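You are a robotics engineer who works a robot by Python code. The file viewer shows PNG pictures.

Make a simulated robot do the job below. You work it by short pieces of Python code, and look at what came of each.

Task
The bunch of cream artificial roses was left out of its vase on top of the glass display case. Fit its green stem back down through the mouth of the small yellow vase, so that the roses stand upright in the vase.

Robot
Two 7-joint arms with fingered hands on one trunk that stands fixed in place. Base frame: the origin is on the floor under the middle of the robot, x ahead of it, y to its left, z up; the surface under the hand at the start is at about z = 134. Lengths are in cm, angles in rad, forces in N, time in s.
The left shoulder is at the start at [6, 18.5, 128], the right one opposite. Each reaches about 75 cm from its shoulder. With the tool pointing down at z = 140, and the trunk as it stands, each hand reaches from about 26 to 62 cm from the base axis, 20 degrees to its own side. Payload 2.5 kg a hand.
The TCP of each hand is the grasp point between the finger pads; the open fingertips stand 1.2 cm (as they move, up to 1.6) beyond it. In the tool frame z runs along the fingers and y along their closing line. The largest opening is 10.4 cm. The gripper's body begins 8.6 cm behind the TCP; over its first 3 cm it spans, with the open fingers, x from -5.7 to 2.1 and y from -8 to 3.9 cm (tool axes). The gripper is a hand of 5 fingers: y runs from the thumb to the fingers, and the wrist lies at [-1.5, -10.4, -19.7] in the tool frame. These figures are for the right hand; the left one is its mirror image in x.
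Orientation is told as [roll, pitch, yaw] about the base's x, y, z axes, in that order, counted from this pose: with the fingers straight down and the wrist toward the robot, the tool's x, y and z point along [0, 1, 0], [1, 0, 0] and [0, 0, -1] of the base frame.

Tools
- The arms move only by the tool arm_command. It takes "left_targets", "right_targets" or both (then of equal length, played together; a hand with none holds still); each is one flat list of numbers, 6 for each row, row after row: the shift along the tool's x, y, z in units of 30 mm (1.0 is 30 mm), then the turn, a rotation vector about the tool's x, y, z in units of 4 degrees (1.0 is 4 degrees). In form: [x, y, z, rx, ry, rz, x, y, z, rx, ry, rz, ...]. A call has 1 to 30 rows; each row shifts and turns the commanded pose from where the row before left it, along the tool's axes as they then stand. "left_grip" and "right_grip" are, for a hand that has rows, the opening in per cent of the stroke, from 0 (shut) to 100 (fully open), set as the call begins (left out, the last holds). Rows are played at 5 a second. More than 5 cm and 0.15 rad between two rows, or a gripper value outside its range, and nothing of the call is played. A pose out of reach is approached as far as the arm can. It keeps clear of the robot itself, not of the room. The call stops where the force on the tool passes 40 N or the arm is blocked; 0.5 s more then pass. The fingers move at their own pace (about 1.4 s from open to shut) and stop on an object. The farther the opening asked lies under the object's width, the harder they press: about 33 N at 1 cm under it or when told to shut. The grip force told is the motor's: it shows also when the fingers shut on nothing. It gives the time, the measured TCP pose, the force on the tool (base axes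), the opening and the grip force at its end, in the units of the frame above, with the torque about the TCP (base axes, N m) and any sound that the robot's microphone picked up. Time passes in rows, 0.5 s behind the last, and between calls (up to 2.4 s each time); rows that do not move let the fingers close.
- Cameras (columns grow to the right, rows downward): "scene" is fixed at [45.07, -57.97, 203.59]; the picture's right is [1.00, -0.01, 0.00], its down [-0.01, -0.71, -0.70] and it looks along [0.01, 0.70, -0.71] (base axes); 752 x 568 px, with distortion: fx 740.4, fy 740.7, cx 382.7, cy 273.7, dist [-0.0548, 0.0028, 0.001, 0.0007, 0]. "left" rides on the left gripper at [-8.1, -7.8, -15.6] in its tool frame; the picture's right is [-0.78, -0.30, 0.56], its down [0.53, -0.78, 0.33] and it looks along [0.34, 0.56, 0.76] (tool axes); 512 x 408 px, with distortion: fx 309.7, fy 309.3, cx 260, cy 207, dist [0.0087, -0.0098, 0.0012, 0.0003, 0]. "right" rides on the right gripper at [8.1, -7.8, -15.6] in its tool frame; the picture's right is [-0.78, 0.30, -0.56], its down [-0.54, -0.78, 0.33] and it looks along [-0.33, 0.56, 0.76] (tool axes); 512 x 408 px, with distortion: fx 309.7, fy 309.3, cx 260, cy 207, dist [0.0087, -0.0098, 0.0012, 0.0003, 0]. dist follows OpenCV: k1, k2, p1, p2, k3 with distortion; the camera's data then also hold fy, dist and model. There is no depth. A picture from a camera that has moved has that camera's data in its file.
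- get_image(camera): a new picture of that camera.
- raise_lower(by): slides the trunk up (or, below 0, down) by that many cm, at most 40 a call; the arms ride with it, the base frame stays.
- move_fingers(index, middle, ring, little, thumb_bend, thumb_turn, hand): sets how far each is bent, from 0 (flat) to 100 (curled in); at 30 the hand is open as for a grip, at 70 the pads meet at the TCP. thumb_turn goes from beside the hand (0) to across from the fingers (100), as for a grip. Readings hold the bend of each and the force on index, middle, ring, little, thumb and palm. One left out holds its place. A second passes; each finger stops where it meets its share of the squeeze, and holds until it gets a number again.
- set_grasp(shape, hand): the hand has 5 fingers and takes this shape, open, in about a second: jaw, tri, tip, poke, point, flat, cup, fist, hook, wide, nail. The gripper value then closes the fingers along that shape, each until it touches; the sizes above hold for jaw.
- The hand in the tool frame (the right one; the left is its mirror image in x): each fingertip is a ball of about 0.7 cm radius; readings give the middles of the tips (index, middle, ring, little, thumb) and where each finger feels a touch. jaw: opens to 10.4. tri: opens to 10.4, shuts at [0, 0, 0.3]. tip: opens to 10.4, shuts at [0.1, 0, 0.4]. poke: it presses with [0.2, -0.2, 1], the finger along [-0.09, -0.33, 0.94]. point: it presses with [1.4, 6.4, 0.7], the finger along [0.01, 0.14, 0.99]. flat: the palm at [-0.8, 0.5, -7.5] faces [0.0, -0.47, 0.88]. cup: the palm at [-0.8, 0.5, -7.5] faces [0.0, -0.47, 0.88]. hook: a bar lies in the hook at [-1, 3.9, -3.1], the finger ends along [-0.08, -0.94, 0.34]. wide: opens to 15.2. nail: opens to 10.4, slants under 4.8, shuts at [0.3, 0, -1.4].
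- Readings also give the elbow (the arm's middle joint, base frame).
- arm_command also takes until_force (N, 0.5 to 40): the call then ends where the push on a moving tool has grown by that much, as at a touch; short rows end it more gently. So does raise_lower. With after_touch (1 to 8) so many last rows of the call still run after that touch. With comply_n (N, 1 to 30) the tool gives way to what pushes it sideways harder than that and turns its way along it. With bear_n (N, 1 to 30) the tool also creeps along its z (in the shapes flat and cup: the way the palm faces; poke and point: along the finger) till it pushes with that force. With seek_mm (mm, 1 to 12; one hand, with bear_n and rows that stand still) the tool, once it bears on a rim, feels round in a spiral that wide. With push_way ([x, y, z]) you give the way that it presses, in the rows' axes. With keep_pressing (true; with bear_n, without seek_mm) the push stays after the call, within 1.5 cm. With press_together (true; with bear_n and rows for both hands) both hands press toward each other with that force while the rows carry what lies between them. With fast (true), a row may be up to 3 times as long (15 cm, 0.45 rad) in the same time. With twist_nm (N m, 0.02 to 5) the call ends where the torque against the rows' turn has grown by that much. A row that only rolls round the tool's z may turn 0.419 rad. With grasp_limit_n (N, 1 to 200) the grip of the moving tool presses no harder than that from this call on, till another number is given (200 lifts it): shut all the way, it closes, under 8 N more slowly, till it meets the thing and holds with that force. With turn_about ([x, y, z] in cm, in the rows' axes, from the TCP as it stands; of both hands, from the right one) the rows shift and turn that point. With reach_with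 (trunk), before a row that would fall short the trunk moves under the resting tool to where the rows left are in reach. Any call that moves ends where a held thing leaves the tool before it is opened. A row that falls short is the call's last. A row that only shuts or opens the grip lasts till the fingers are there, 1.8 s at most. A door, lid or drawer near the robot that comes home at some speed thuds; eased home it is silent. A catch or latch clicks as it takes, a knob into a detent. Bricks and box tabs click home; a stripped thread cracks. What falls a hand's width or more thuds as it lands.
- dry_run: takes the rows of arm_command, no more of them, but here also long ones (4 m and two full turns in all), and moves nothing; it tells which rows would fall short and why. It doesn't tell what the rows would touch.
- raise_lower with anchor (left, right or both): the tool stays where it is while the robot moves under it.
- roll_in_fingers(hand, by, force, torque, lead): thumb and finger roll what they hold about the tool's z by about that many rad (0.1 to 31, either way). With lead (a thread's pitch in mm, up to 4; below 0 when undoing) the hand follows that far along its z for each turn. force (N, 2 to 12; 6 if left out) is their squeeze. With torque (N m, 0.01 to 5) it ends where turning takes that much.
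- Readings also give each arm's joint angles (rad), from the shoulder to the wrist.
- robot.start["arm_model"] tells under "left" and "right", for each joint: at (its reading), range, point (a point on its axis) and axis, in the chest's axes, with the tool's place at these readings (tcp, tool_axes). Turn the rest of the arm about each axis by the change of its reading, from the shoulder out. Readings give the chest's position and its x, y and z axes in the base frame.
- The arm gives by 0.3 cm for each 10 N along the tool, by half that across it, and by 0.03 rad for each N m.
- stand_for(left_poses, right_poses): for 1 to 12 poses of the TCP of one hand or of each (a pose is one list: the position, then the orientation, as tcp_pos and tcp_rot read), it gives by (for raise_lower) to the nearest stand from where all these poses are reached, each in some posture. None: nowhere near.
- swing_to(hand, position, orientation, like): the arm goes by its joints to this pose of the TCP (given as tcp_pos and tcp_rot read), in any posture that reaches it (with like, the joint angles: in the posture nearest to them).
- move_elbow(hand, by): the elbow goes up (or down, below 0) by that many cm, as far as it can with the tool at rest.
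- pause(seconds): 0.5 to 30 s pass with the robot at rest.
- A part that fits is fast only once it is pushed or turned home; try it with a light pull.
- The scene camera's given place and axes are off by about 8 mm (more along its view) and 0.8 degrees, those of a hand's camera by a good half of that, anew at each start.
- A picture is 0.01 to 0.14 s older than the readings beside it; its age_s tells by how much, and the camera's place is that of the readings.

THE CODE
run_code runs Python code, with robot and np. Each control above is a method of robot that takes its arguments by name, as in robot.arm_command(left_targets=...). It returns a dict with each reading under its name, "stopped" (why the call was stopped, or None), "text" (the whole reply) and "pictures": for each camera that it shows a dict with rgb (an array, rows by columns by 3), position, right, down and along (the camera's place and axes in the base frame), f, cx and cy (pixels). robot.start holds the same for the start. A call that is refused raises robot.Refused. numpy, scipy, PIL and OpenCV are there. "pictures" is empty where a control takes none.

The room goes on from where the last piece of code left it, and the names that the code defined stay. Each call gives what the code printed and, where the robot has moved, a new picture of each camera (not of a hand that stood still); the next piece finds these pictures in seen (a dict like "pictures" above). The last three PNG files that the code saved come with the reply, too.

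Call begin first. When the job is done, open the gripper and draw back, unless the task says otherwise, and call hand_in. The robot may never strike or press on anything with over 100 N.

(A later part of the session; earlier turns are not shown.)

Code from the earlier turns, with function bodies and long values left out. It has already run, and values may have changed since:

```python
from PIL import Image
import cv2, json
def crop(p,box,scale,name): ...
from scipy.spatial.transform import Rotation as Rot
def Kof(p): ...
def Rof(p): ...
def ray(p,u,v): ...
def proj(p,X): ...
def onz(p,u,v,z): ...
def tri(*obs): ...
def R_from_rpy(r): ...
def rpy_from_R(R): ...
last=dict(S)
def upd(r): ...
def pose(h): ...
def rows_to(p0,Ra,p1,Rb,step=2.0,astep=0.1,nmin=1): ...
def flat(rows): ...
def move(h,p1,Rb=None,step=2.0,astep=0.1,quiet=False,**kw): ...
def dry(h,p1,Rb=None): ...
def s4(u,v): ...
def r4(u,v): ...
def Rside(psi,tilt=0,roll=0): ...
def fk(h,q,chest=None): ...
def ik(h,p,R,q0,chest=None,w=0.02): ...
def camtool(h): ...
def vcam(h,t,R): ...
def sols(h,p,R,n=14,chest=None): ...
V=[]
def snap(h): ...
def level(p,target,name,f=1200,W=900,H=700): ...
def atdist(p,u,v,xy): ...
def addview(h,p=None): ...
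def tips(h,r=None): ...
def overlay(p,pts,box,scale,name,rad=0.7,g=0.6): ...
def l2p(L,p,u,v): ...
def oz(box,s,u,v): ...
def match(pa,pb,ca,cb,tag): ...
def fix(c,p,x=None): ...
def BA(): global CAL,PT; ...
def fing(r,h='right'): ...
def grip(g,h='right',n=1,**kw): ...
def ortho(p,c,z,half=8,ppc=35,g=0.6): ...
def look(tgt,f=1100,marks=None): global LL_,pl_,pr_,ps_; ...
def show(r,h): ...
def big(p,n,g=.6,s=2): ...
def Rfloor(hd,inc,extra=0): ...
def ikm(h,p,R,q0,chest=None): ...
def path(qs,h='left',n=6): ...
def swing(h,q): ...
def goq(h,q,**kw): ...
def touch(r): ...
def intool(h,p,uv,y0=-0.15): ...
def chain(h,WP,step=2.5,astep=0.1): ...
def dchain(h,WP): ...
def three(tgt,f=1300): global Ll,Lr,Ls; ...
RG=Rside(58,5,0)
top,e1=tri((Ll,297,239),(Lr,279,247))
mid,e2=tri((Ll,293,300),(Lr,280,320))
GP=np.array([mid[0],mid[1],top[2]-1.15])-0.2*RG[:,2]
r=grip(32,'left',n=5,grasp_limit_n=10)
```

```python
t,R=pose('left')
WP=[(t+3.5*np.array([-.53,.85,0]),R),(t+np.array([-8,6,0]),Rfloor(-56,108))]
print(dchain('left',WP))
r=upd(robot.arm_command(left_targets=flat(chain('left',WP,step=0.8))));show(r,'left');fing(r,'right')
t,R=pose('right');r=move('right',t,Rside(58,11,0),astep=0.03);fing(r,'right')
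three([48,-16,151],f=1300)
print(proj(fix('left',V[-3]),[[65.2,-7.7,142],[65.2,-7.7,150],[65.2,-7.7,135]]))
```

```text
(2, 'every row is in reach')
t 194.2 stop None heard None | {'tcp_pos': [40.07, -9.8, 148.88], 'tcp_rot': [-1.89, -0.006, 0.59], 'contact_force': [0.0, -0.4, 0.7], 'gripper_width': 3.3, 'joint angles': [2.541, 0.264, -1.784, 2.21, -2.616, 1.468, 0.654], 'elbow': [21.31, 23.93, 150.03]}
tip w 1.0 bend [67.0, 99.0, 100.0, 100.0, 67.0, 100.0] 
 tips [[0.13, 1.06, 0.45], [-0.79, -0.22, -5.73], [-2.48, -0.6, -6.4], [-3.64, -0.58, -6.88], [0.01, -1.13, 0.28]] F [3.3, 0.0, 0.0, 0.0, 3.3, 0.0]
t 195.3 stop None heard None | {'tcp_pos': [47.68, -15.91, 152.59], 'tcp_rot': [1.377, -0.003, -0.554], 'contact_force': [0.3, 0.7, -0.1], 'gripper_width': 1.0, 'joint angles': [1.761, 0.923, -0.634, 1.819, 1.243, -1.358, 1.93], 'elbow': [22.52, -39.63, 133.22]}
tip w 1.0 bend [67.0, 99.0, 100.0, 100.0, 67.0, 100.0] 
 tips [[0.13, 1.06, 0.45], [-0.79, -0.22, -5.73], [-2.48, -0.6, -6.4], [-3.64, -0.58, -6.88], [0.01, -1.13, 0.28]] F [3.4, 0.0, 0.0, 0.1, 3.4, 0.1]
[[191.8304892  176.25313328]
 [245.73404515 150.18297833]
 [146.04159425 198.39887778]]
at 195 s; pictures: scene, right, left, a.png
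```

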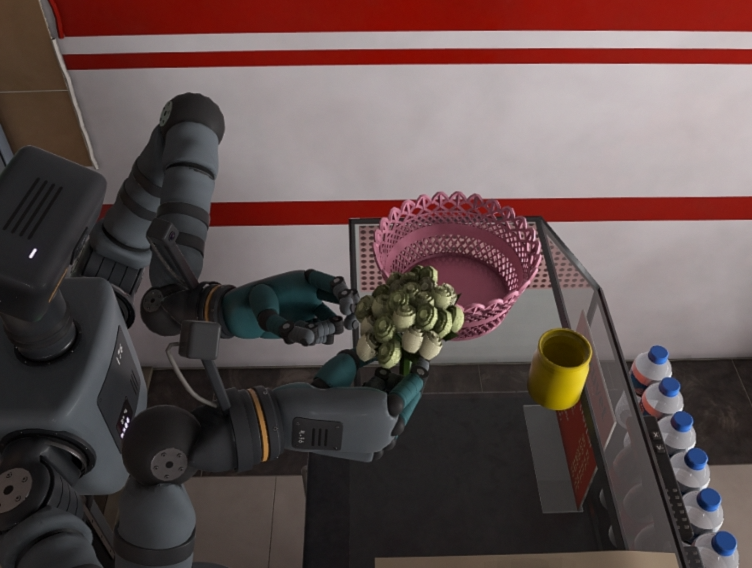

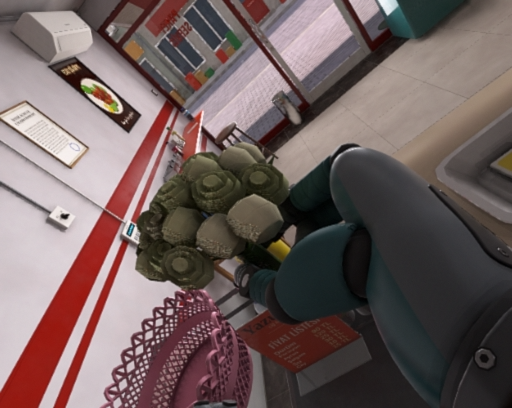

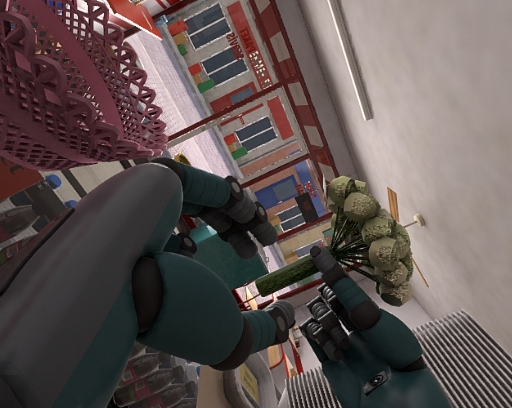

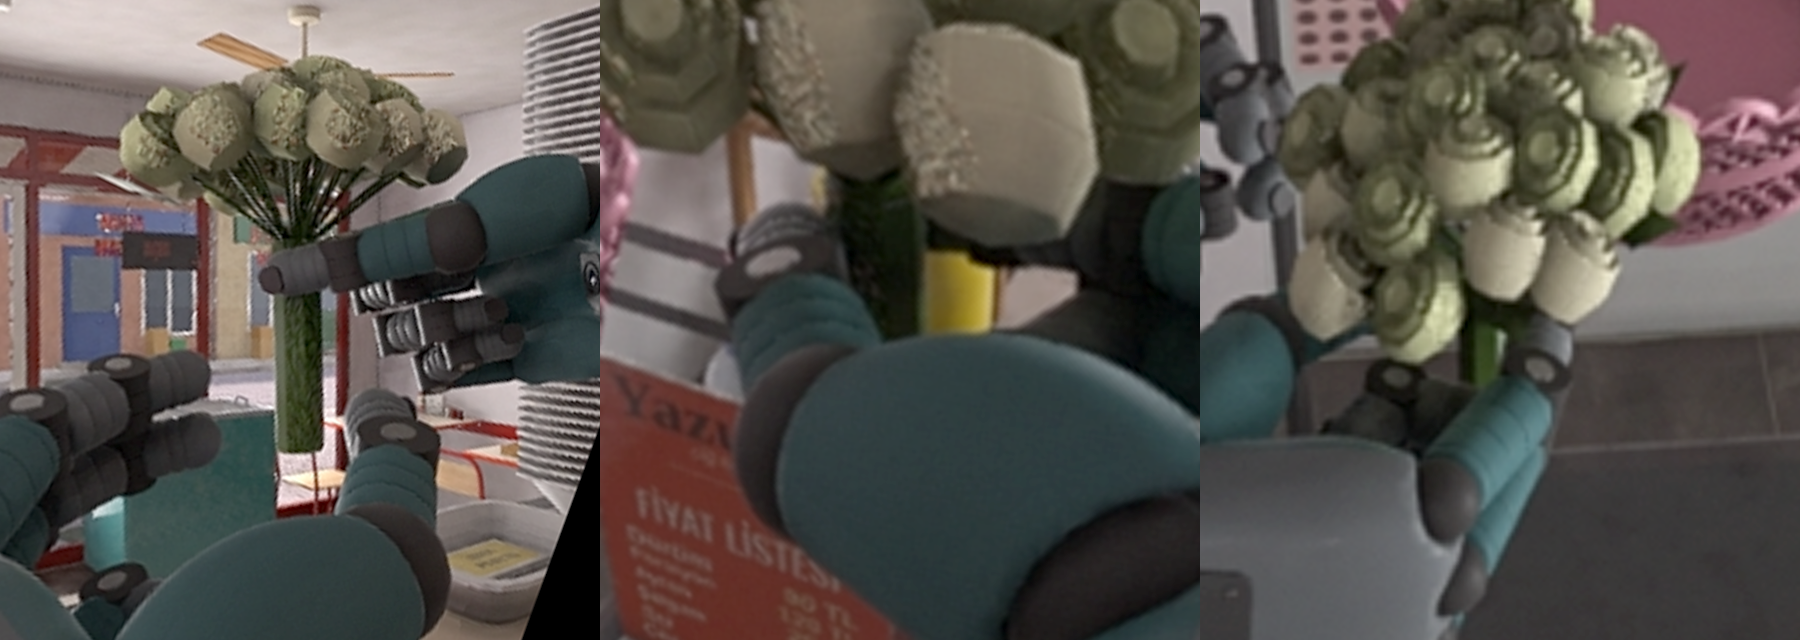

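```python
RV=Rside(58,11,0);VA=np.array([65.15,-7.7,141.95])
tg=np.array([65.05,-7.85,151.2])
r=dry('right',tg,RV)
print(dchain('right',[(tg,RV),(tg-[0,0,8.5],RV)]))
if 'every row' in r['text']:
    r=move('right',tg,RV,step=1.2);fing(r,'right');print(fk('right',last['right_joint angles'])[2].round())
WPl=[([37,-4,151],Rside(-45,0,-135)),([38.5,2,147],Rside(-34,14,-90))]
t,R=pose('left');print(np.degrees(Rot.from_matrix(R.T@WPl[0][1]).as_rotvec()).round())
print(dchain('left',WPl))
```

```text
every row is in reach
right fingertips at the last pose, as now bent (base frame): [[66.2, -8.1, 151.2], [61.7, -12.6, 151.5], [60.9, -13.3, 149.9], [60.5, -13.9, 148.9], [64.2, -7.1, 151.1]]
(5, 'every row is in reach')
t 199.1 stop None heard None | {'tcp_pos': [65.01, -7.85, 151.3], 'tcp_rot': [1.375, 0.002, -0.561], 'contact_force': [0.8, -1.0, 0.3], 'gripper_width': 0.99, 'joint angles': [1.799, 0.436, -0.859, 1.119, 1.004, -1.012, 1.714], 'elbow': [30.04, -28.63, 135.31]}
tip w 0.99 bend [67.0, 99.0, 100.0, 100.0, 67.0, 100.0] 
 tips [[0.13, 1.06, 0.45], [-0.79, -0.22, -5.73], [-2.48, -0.6, -6.4], [-3.64, -0.58, -6.88], [0.01, -1.13, 0.28]] F [3.3, 0.0, 0.0, 0.1, 3.4, 0.0]
[[  6. -13. 129.]
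 [  6. -19. 129.]
 [ 13. -22. 130.]
 [ 30. -29. 135.]
 [ 36. -27. 141.]
 [ 45. -19. 154.]
 [ 50. -17. 153.]]
[-4. 22. 46.]
(6, 'left hand would fall short: row 5 (row 5: joint 4, 5 at its end (1 is at the shoulder); short by 1.7 cm and 0.175 rad; another posture of the arm reac')
at 199 s; pictures: scene, right
```

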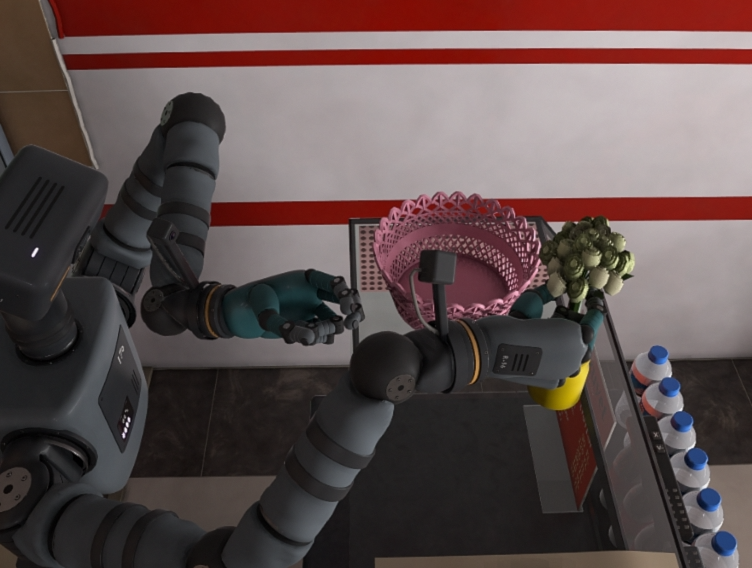

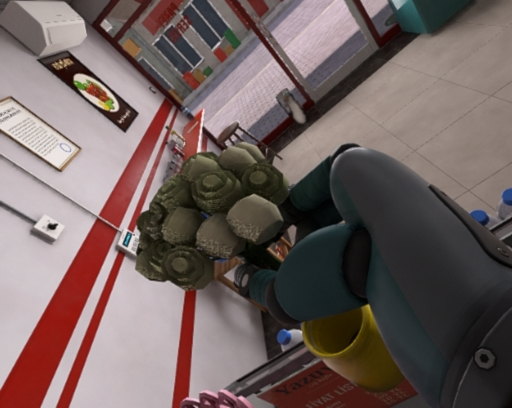

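```python
TV=[[65.15,-7.7,134.3],[65.15,-7.7,142],[65.15,-7.7,156]]
for mid,fin in [(([39,-4,152],Rside(-48,10,-140)),([41,0,150],Rside(-30,22,-90))),(([40,-4,152],Rside(-48,15,-140)),([42,-1,150],Rside(-26,25,-90))),(([40,-4,152],Rside(-48,15,-140)),([41,0,148],Rside(-32,18,-90)))]:
    c=vcam('left',*fin);print(c['position'].round(1),proj(c,TV).round().tolist(),dchain('left',[mid,fin]))
```

```text
[ 22.    1.8 148.4] [[366.0, 362.0], [333.0, 306.0], [281.0, 217.0]] (6, 'every row is in reach')
[ 22.8  -0.5 149.3] [[369.0, 349.0], [336.0, 295.0], [281.0, 205.0]] (7, 'every row is in reach')
[ 22.2   2.3 145.2] [[357.0, 366.0], [326.0, 308.0], [276.0, 219.0]] (7, 'every row is in reach')
at 199 s; pictures: scene
```

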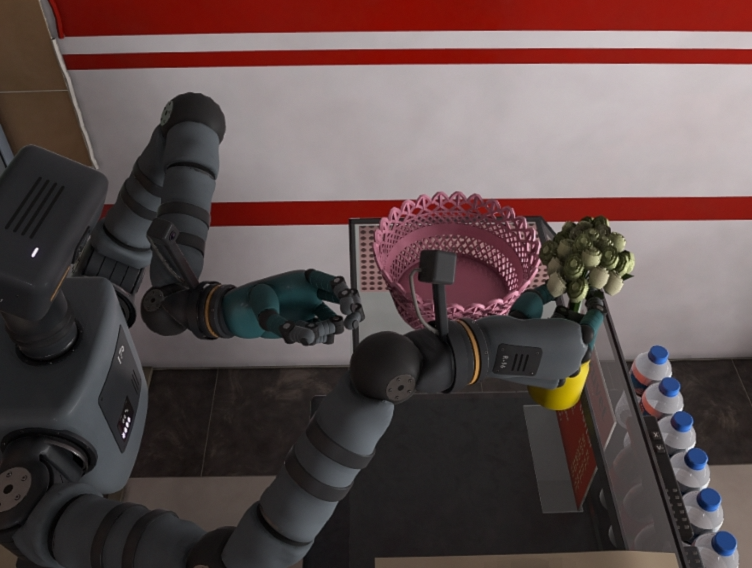

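```python
WPl=[([39,-5,152.5],Rside(-48,15,-140)),([42,-1,150],Rside(-24,24,-90))]
d=dchain('left',WPl);print(d)
if 'every' in d[1]:
    r=upd(robot.arm_command(left_targets=flat(chain('left',WPl,step=1.5,astep=0.08))));show(r,'left');fing(r,'right');print(r['right_tcp_pos'])
    r=grip(70,'left',grasp_limit_n=50)
def three(tgt,fl=1700,fr=900,fs=2600,marks=None):
    global Ll,Lr,Ls
    Ll=level(fix('left',snap('left')),tgt,None,f=fl,W=600,H=800)
    Lr=level(fix('right',snap('right')),tgt,None,f=fr,W=600,H=800)
    Ls=level(fix('scene',snap('scene')),tgt,None,f=fs,W=600,H=800)
    ims=[L['rgb'].copy() for L in(Ll,Lr,Ls)]
    if marks is not None:
        for im,L in zip(ims,(Ll,Lr,Ls)):
            for uv in proj(L,marks): cv2.circle(im,tuple(int(x) for x in uv),2,(255,0,0),-1)
    Image.fromarray(np.hstack(ims)).save('a.png')
ring=np.array([VA+2.8*np.array([np.cos(a),np.sin(a),0]) for a in np.linspace(0,2*np.pi,16,endpoint=False)])
three([65.15,-7.7,145],marks=ring)
```

```text
(7, 'every row is in reach')
t 204.5 stop None heard None | {'tcp_pos': [42.11, -1.07, 150.09], 'tcp_rot': [-0.003, -1.151, -0.414], 'contact_force': [-0.5, -0.1, -0.2], 'gripper_width': 3.3, 'joint angles': [2.653, 0.698, -1.765, 2.217, -2.47, 1.023, -1.386], 'elbow': [16.46, 34.58, 147.73]}
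tip w 1.11 bend [67.0, 99.0, 100.0, 100.0, 66.0, 100.0] 
 tips [[0.1, 1.09, 0.24], [-0.79, -0.22, -5.73], [-2.49, -0.55, -6.44], [-3.64, -0.58, -6.88], [0.03, -1.01, 0.19]] F [3.5, 0.1, 0.1, 0.0, 3.3, 0.1]
[65.04, -7.87, 151.33]
at 206 s; pictures: scene, left, a.png
```

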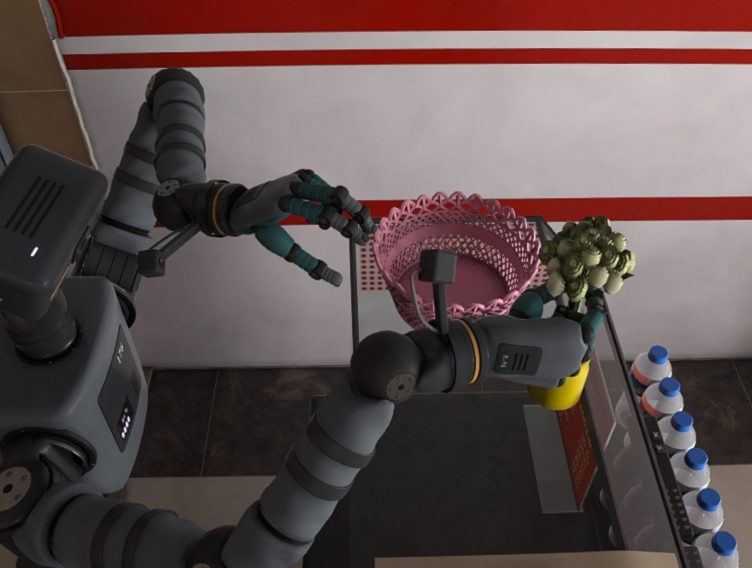

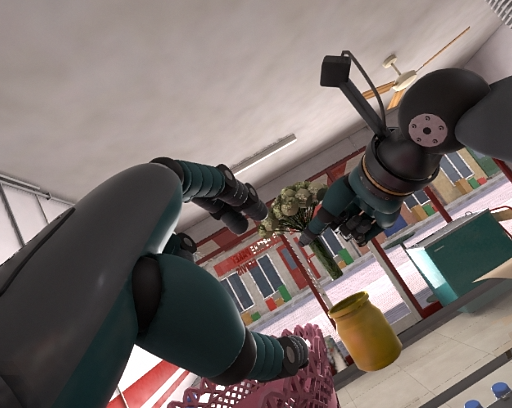

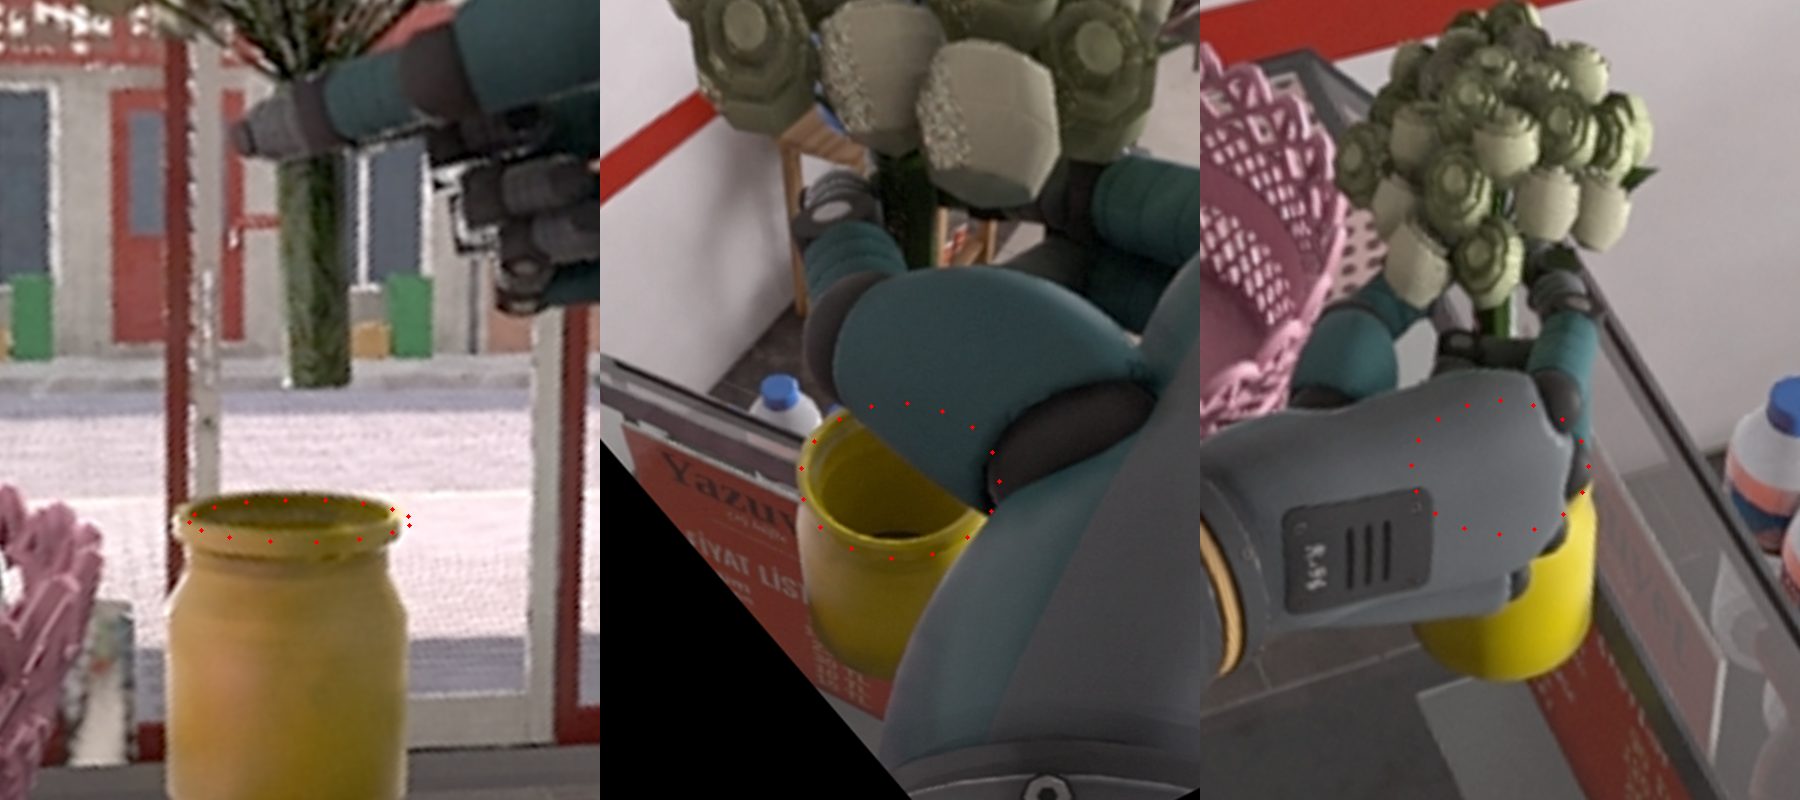

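```python
r=upd(robot.move_elbow(hand='right',by=8));show(r,'right');fing(r,'right');print(r['chest position'])
RV=Rside(58,3,0);zh=np.array([np.cos(np.radians(58)),np.sin(np.radians(58)),0])
tg=np.array([65.04,-7.87,149.6])-0.4*zh-0.1*RV[:,1]
q=np.array(last['right_joint angles'])
for z in (149.6,142.7):
    q,e=ik('right',np.r_[tg[:2],z],RV,q);print(q.round(2),fk('right',q)[2][3:].round(1).tolist())
r=move('right',tg,RV,step=0.4,astep=0.025);fing(r,'right')
three([65.15,-7.7,145],marks=ring)
```

```text
t 207.3 stop None heard None | {'tcp_pos': [65.04, -7.87, 151.22], 'tcp_rot': [1.375, 0.002, -0.561], 'contact_force': [0.2, -0.5, -0.2], 'gripper_width': 0.95, 'joint angles': [2.236, 0.543, -1.752, 1.119, 1.557, -0.604, 1.881], 'elbow': [25.22, -30.74, 143.22]}
tip w 0.95 bend [67.0, 99.0, 100.0, 100.0, 67.0, 100.0] 
 tips [[0.1, 1.09, 0.24], [-0.79, -0.22, -5.73], [-2.49, -0.55, -6.44], [-3.64, -0.58, -6.88], [0.12, -1.1, 0.35]] F [3.8, 0.1, 0.0, 0.0, 4.0, 0.0]
[0.5, -0.05, 128.55]
[ 2.14  0.64 -1.71  1.29  1.21 -0.47  2.24] [[25.6, -33.1, 140.6], [32.6, -29.8, 143.8], [45.4, -19.4, 149.1], [50.5, -17.4, 148.9]]
[ 1.93  0.73 -1.61  1.47  0.82 -0.48  2.5 ] [[26.2, -35.1, 136.0], [33.2, -31.1, 138.3], [45.4, -19.4, 142.2], [50.5, -17.4, 142.0]]
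t 209.5 stop None heard None | {'tcp_pos': [64.8, -8.3, 149.79], 'tcp_rot': [1.524, 0.001, -0.555], 'contact_force': [0.2, -0.1, -0.6], 'gripper_width': 0.98, 'joint angles': [2.21, 0.639, -1.831, 1.307, 1.232, -0.412, 2.3], 'elbow': [24.58, -33.04, 141.67]}
tip w 0.98 bend [67.0, 99.0, 100.0, 100.0, 67.0, 100.0] 
 tips [[0.1, 1.09, 0.24], [-0.79, -0.22, -5.73], [-2.49, -0.55, -6.44], [-3.64, -0.58, -6.88], [0.12, -1.1, 0.35]] F [3.9, 0.1, 0.0, 0.1, 4.0, 0.0]
at 210 s; pictures: scene, right, a.png
```

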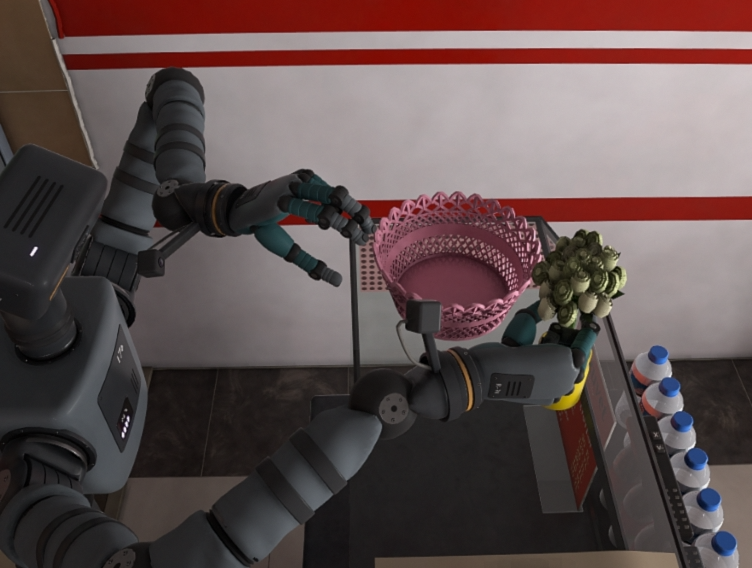

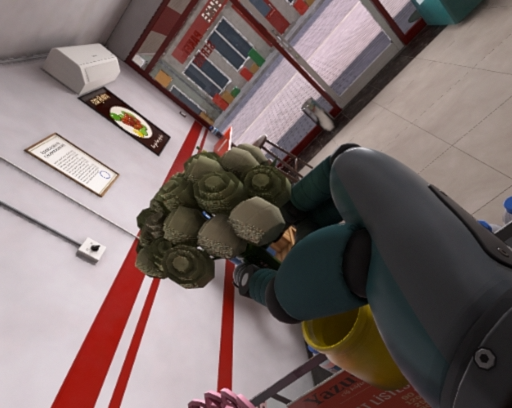

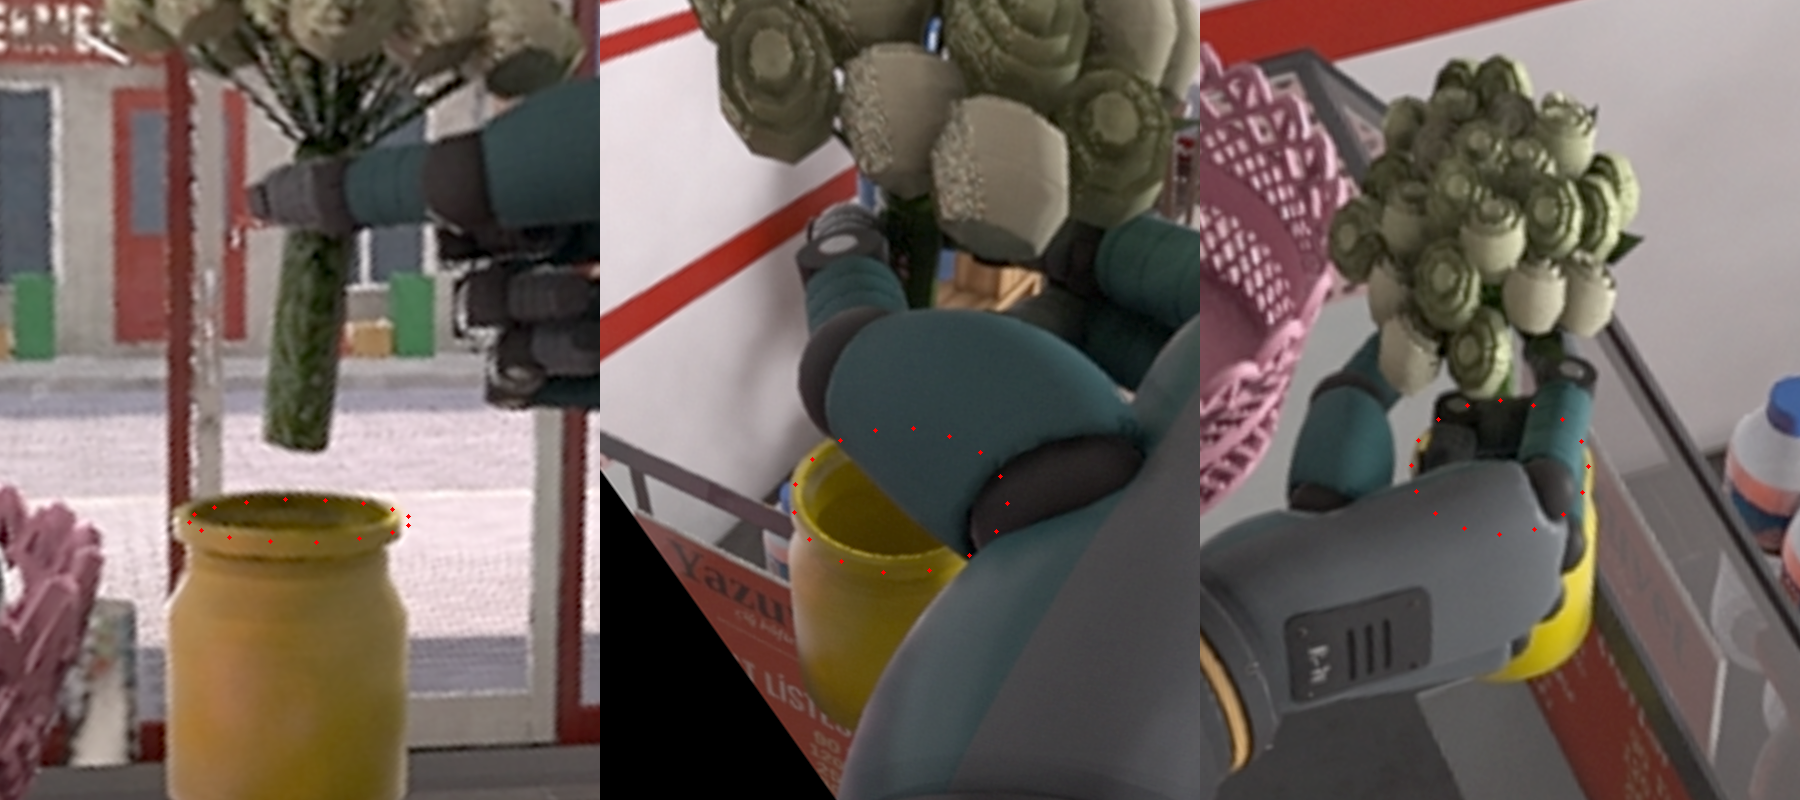

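```python
RV=Rside(58,4.5,0)
t,_=pose('right');tg=np.r_[64.78,-8.27,145.3]
r=move('right',tg,RV,step=0.4,until_force=2);fing(r,'right');touch(r)
print(fk('right',last['right_joint angles'])[2][3:].round(1).tolist())
three([65.15,-7.7,143],marks=ring)
```

```text
t 212.3 stop None heard None | {'tcp_pos': [64.89, -8.08, 144.95], 'tcp_rot': [1.49, 0.001, -0.563], 'contact_force': [-0.2, 0.9, -0.1], 'gripper_width': 0.98, 'joint angles': [2.117, 0.698, -1.789, 1.431, 0.986, -0.447, 2.471], 'elbow': [24.89, -34.43, 139.37]}
tip w 0.98 bend [67.0, 99.0, 100.0, 100.0, 67.0, 100.0] 
 tips [[0.1, 1.09, 0.24], [-0.79, -0.22, -5.73], [-2.49, -0.55, -6.44], [-3.64, -0.58, -6.88], [0.12, -1.1, 0.35]] F [3.8, 0.0, 0.0, 0.0, 4.0, 0.1]
['right_touch: [[0.07, 0.59, 0.28], -, -, -, [0.09, -0.48, 0.11]]']
[[25.1, -34.3, 139.5], [32.3, -30.5, 141.9], [45.0, -19.2, 145.2], [50.1, -17.3, 144.9]]
at 212 s; pictures: scene, right, a.png
```

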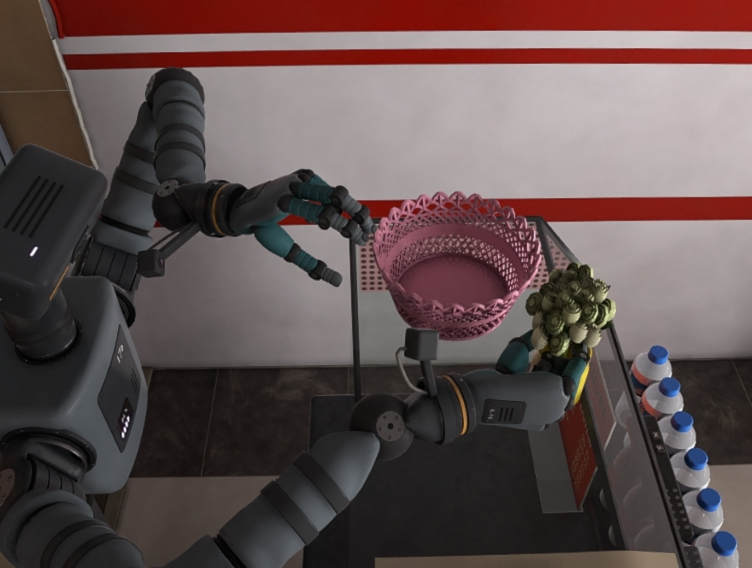

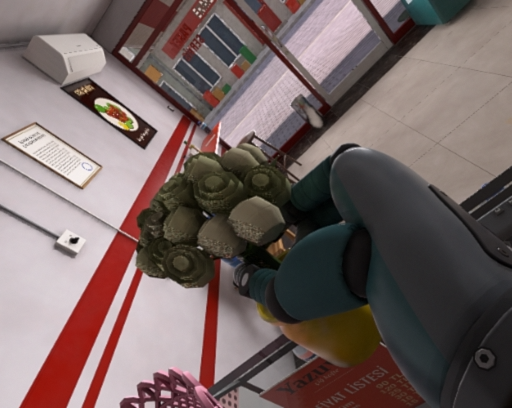

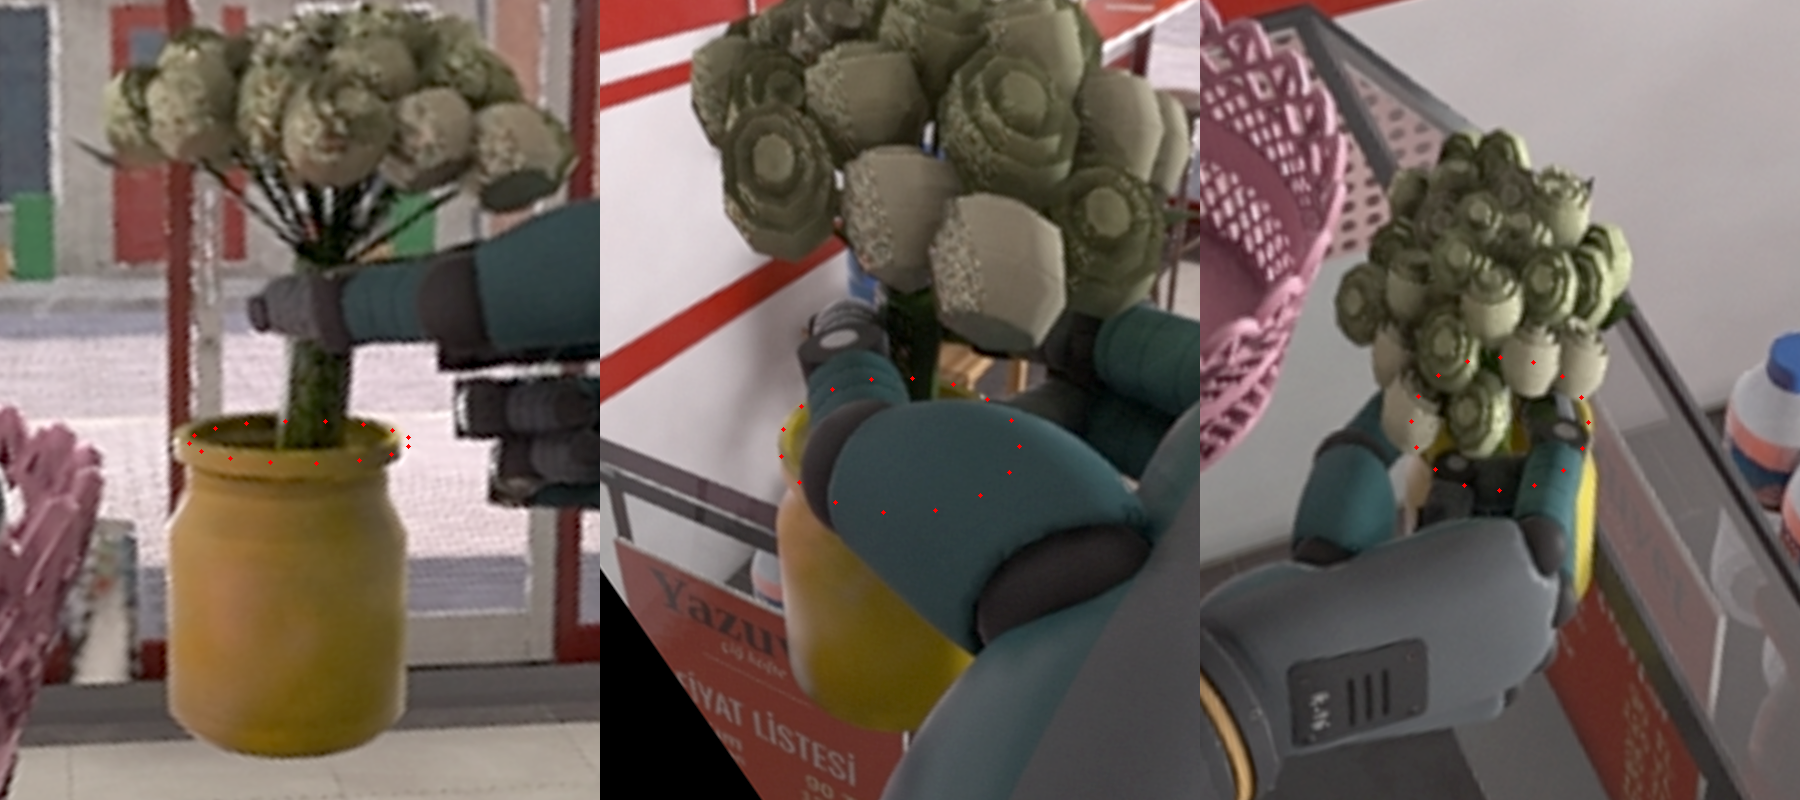

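```python
t,R=pose('right')
d=np.r_[-0.15*zh[:2],-1.95]
rows=[list(R.T@d/3/8)+[0,0,0]]*8+[[0]*6]*3
r=upd(robot.arm_command(right_targets=flat(rows),until_force=1.8));show(r,'right');fing(r,'right');touch(r)
print(fk('right',last['right_joint angles'])[2][3:].round(1).tolist())
three([65.15,-7.7,142],marks=None)
```

```text
t 214.8 stop None heard None | {'tcp_pos': [64.66, -8.34, 143.18], 'tcp_rot': [1.49, 0.001, -0.563], 'contact_force': [-0.2, -0.1, 0.4], 'gripper_width': 0.83, 'joint angles': [2.077, 0.724, -1.785, 1.475, 0.88, -0.438, 2.555], 'elbow': [24.73, -34.81, 138.48]}
tip w 0.83 bend [66.0, 99.0, 100.0, 100.0, 67.0, 100.0] 
 tips [[0.13, 1.15, 0.36], [-0.94, -0.32, -5.61], [-2.49, -0.55, -6.44], [-3.64, -0.58, -6.88], [0.02, -0.97, 0.3]] F [3.5, 0.0, 0.1, 0.0, 3.7, 0.1]
['left_mean force: [0.02, -0.19, 0.12]', 'right_mean force: [-0.19, 0.03, -0.21]', 'right_touch: [[0.14, 0.71, 0.23], -, -, -, [-0.02, -0.36, 0.05]]']
[[25.1, -34.8, 138.5], [32.2, -30.9, 140.5], [44.9, -19.3, 143.3], [50.0, -17.4, 142.9]]
at 215 s; pictures: scene, right, a.png
```

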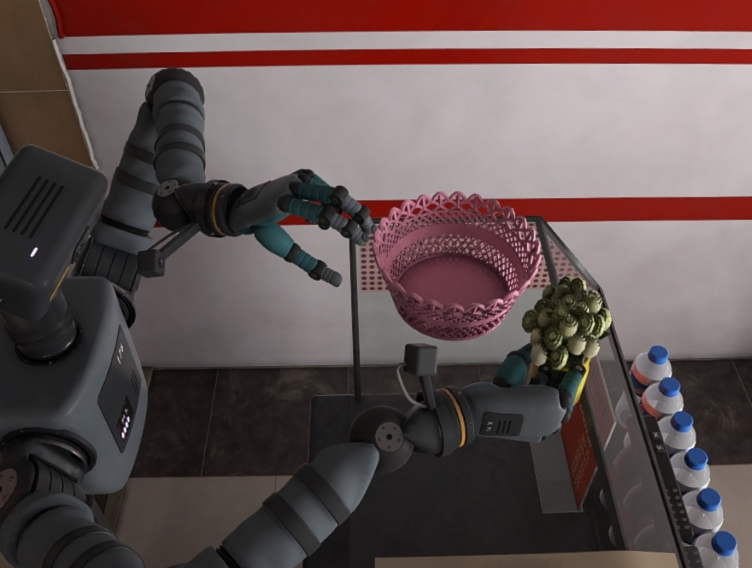

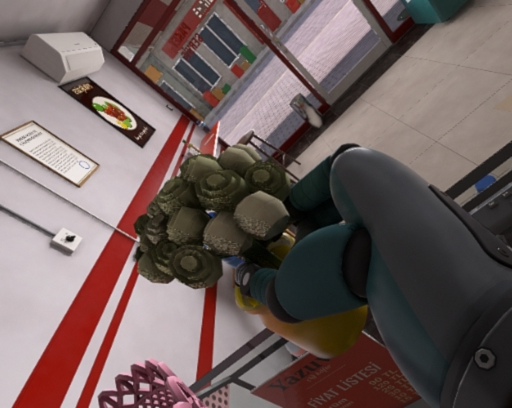

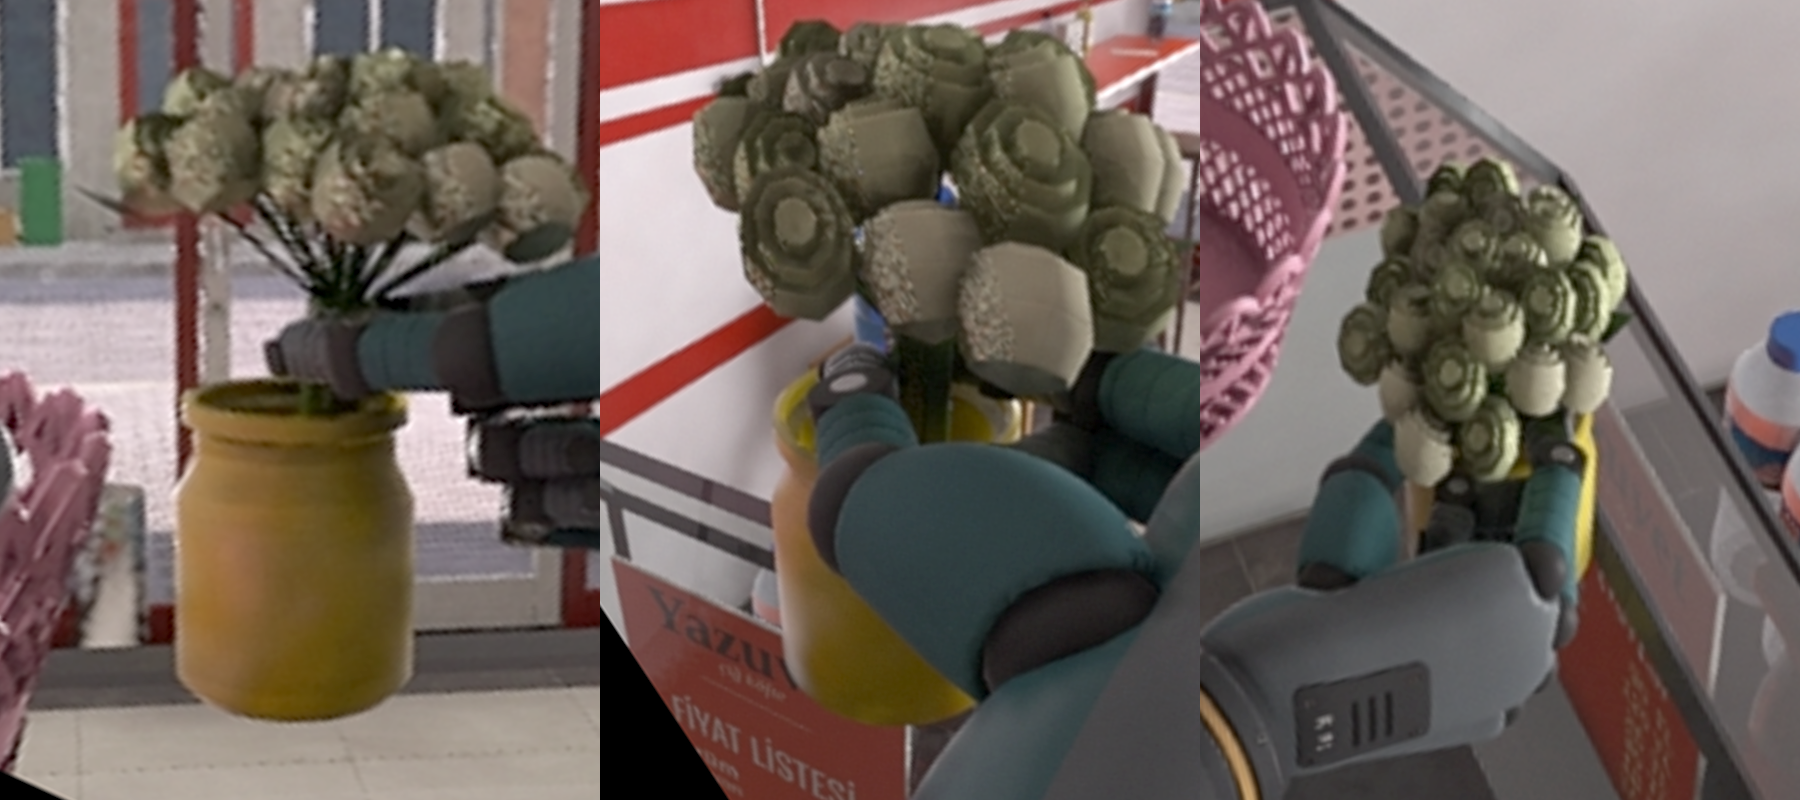

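```python
t,R=pose('right')
rows=[list(R.T@np.array([0,0,-.22])/3/2)+[0,0,0]]*2+[[0]*6]*3
r=upd(robot.arm_command(right_targets=flat(rows),until_force=1.8));show(r,'right');touch(r)
r=upd(robot.move_fingers(index=42,thumb_bend=42,hand='right'));show(r,'right');fing(r,'right');touch(r)
r=upd(robot.pause(seconds=1.5));show(r,'right');fing(r,'right');touch(r)
three([65.15,-7.7,142],marks=None)
```

```text
t 216.2 stop None heard None | {'tcp_pos': [64.8, -8.27, 143.04], 'tcp_rot': [1.49, 0.001, -0.563], 'contact_force': [0.8, -0.3, -0.5], 'gripper_width': 0.96, 'joint angles': [2.072, 0.724, -1.782, 1.475, 0.871, -0.44, 2.559], 'elbow': [25.14, -34.89, 138.52]}
['left_mean force: [0.0, 0.24, 0.21]', 'right_mean force: [0.08, 0.31, -0.22]', 'right_touch: [[0.11, 0.62, 0.22], -, -, -, [0.21, -0.34, 0.1]]']
t 218.2 stop None heard None | {'tcp_pos': [64.66, -8.38, 143.0], 'tcp_rot': [1.49, 0.001, -0.563], 'contact_force': [-0.9, 0.0, 0.1], 'gripper_width': 5.24, 'joint angles': [2.07, 0.726, -1.778, 1.482, 0.866, -0.445, 2.562], 'elbow': [24.97, -34.88, 138.62]}
fingers w 5.24 bend [55.0, 99.0, 100.0, 100.0, 45.0, 100.0] 
 tips [[0.07, 2.45, 0.53], [-0.94, -0.32, -5.61], [-2.49, -0.55, -6.44], [-3.64, -0.58, -6.88], [-0.42, -4.1, 0.33]] F [0.0, 0.1, 0.0, 0.0, 0.1, 0.1]
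['left_mean force: [-0.01, -0.07, 0.01]', 'right_mean force: [0.1, -0.12, -0.15]']
t 219.9 stop None heard None | {'tcp_pos': [64.66, -8.38, 143.03], 'tcp_rot': [1.49, 0.001, -0.563], 'contact_force': [0.7, -0.1, -0.2], 'gripper_width': 6.58, 'joint angles': [2.07, 0.724, -1.778, 1.48, 0.867, -0.445, 2.562], 'elbow': [25.3, -34.73, 138.39]}
fingers w 6.58 bend [46.0, 99.0, 100.0, 100.0, 42.0, 100.0] 
 tips [[0.31, 3.66, 0.51], [-0.94, -0.32, -5.61], [-2.49, -0.55, -6.44], [-3.64, -0.58, -6.88], [-0.51, -4.43, 0.24]] F [0.0, 0.0, 0.1, 0.0, 0.0, 0.0]
['left_mean force: [0.01, -0.08, 0.0]', 'right_mean force: [0.0, -0.05, 0.05]']
at 220 s; pictures: scene, right, a.png
```

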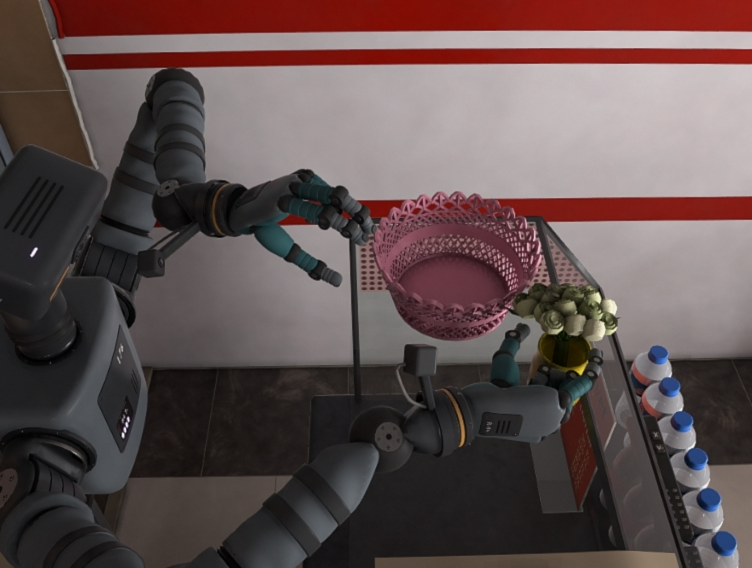

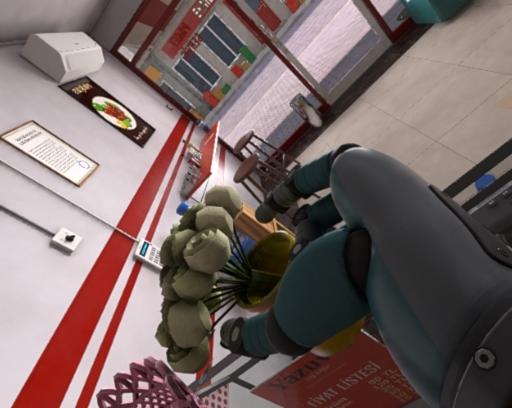

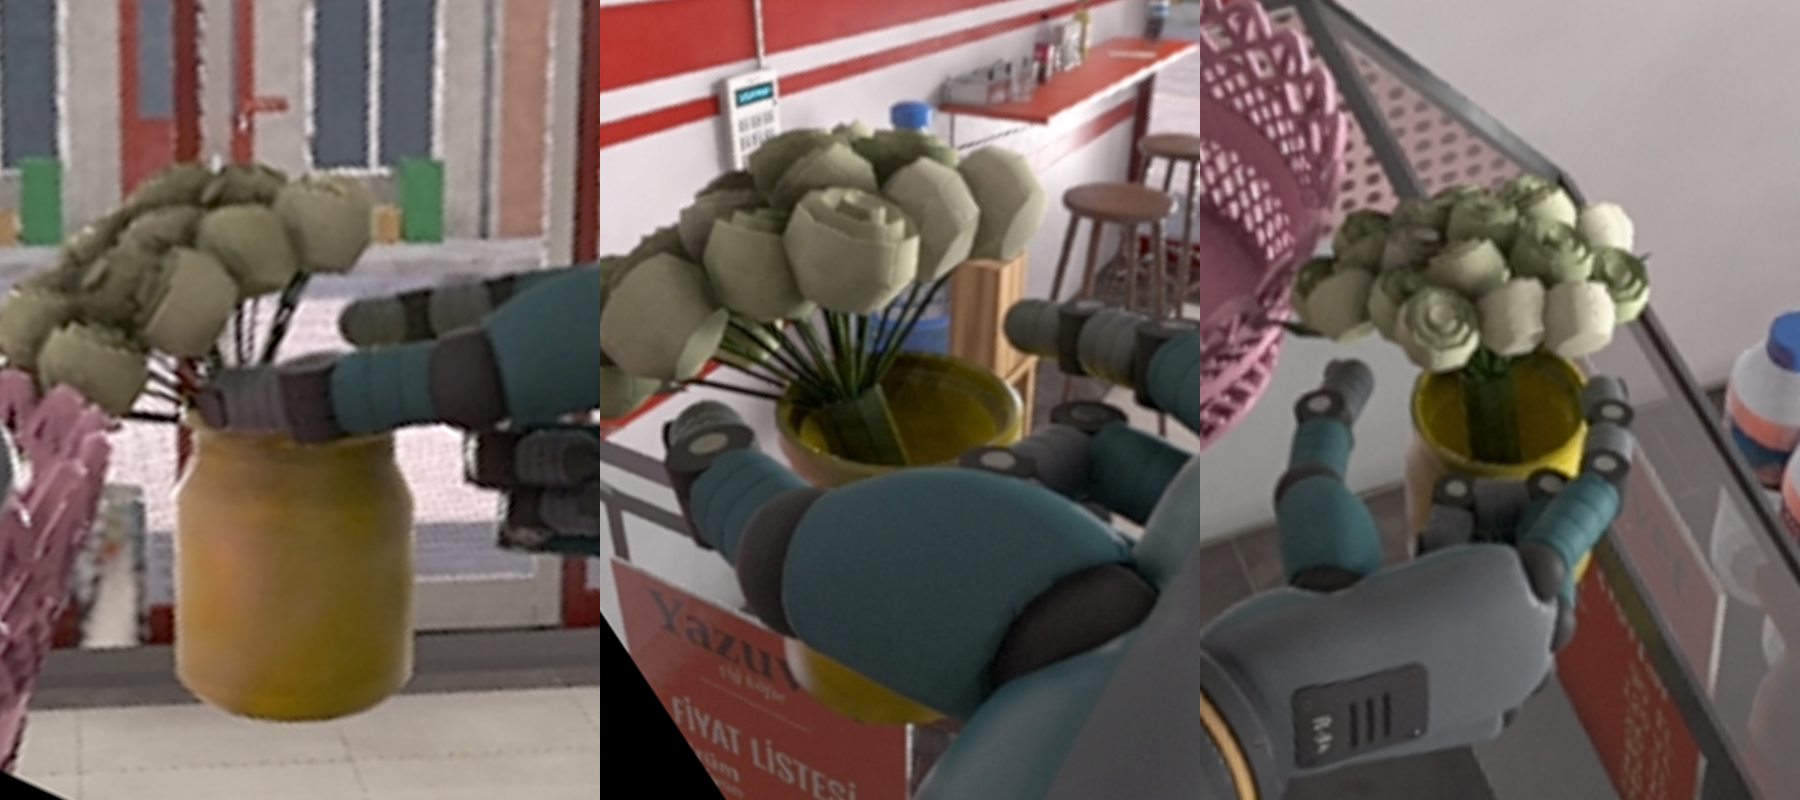

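```python
t,R=pose('right')
r=move('right',t-6*zh+[0,0,0.2],R,step=0.6,until_force=2.5)
r=move('right',t-11*zh+[0,0,4],R,step=1.2)
three([65.4,-6,142],fl=1600,fr=1100,marks=None)
A_=dict(l=Ll,r=Lr,s=Ls)
```

```text
t 222.8 stop None heard None | {'tcp_pos': [61.48, -13.53, 143.12], 'tcp_rot': [1.49, 0.001, -0.563], 'contact_force': [1.1, 0.4, 0.3], 'gripper_width': 7.53, 'joint angles': [2.154, 0.927, -1.84, 1.634, 0.977, -0.41, 2.45], 'elbow': [21.05, -38.7, 138.16]}
t 225.0 stop None heard None | {'tcp_pos': [58.96, -17.52, 146.97], 'tcp_rot': [1.49, 0.001, -0.563], 'contact_force': [0.7, -0.2, 0.0], 'gripper_width': 7.42, 'joint angles': [2.33, 1.018, -1.915, 1.616, 1.386, -0.424, 2.08], 'elbow': [17.96, -40.83, 139.41]}
at 225 s; pictures: scene, right, a.png
```

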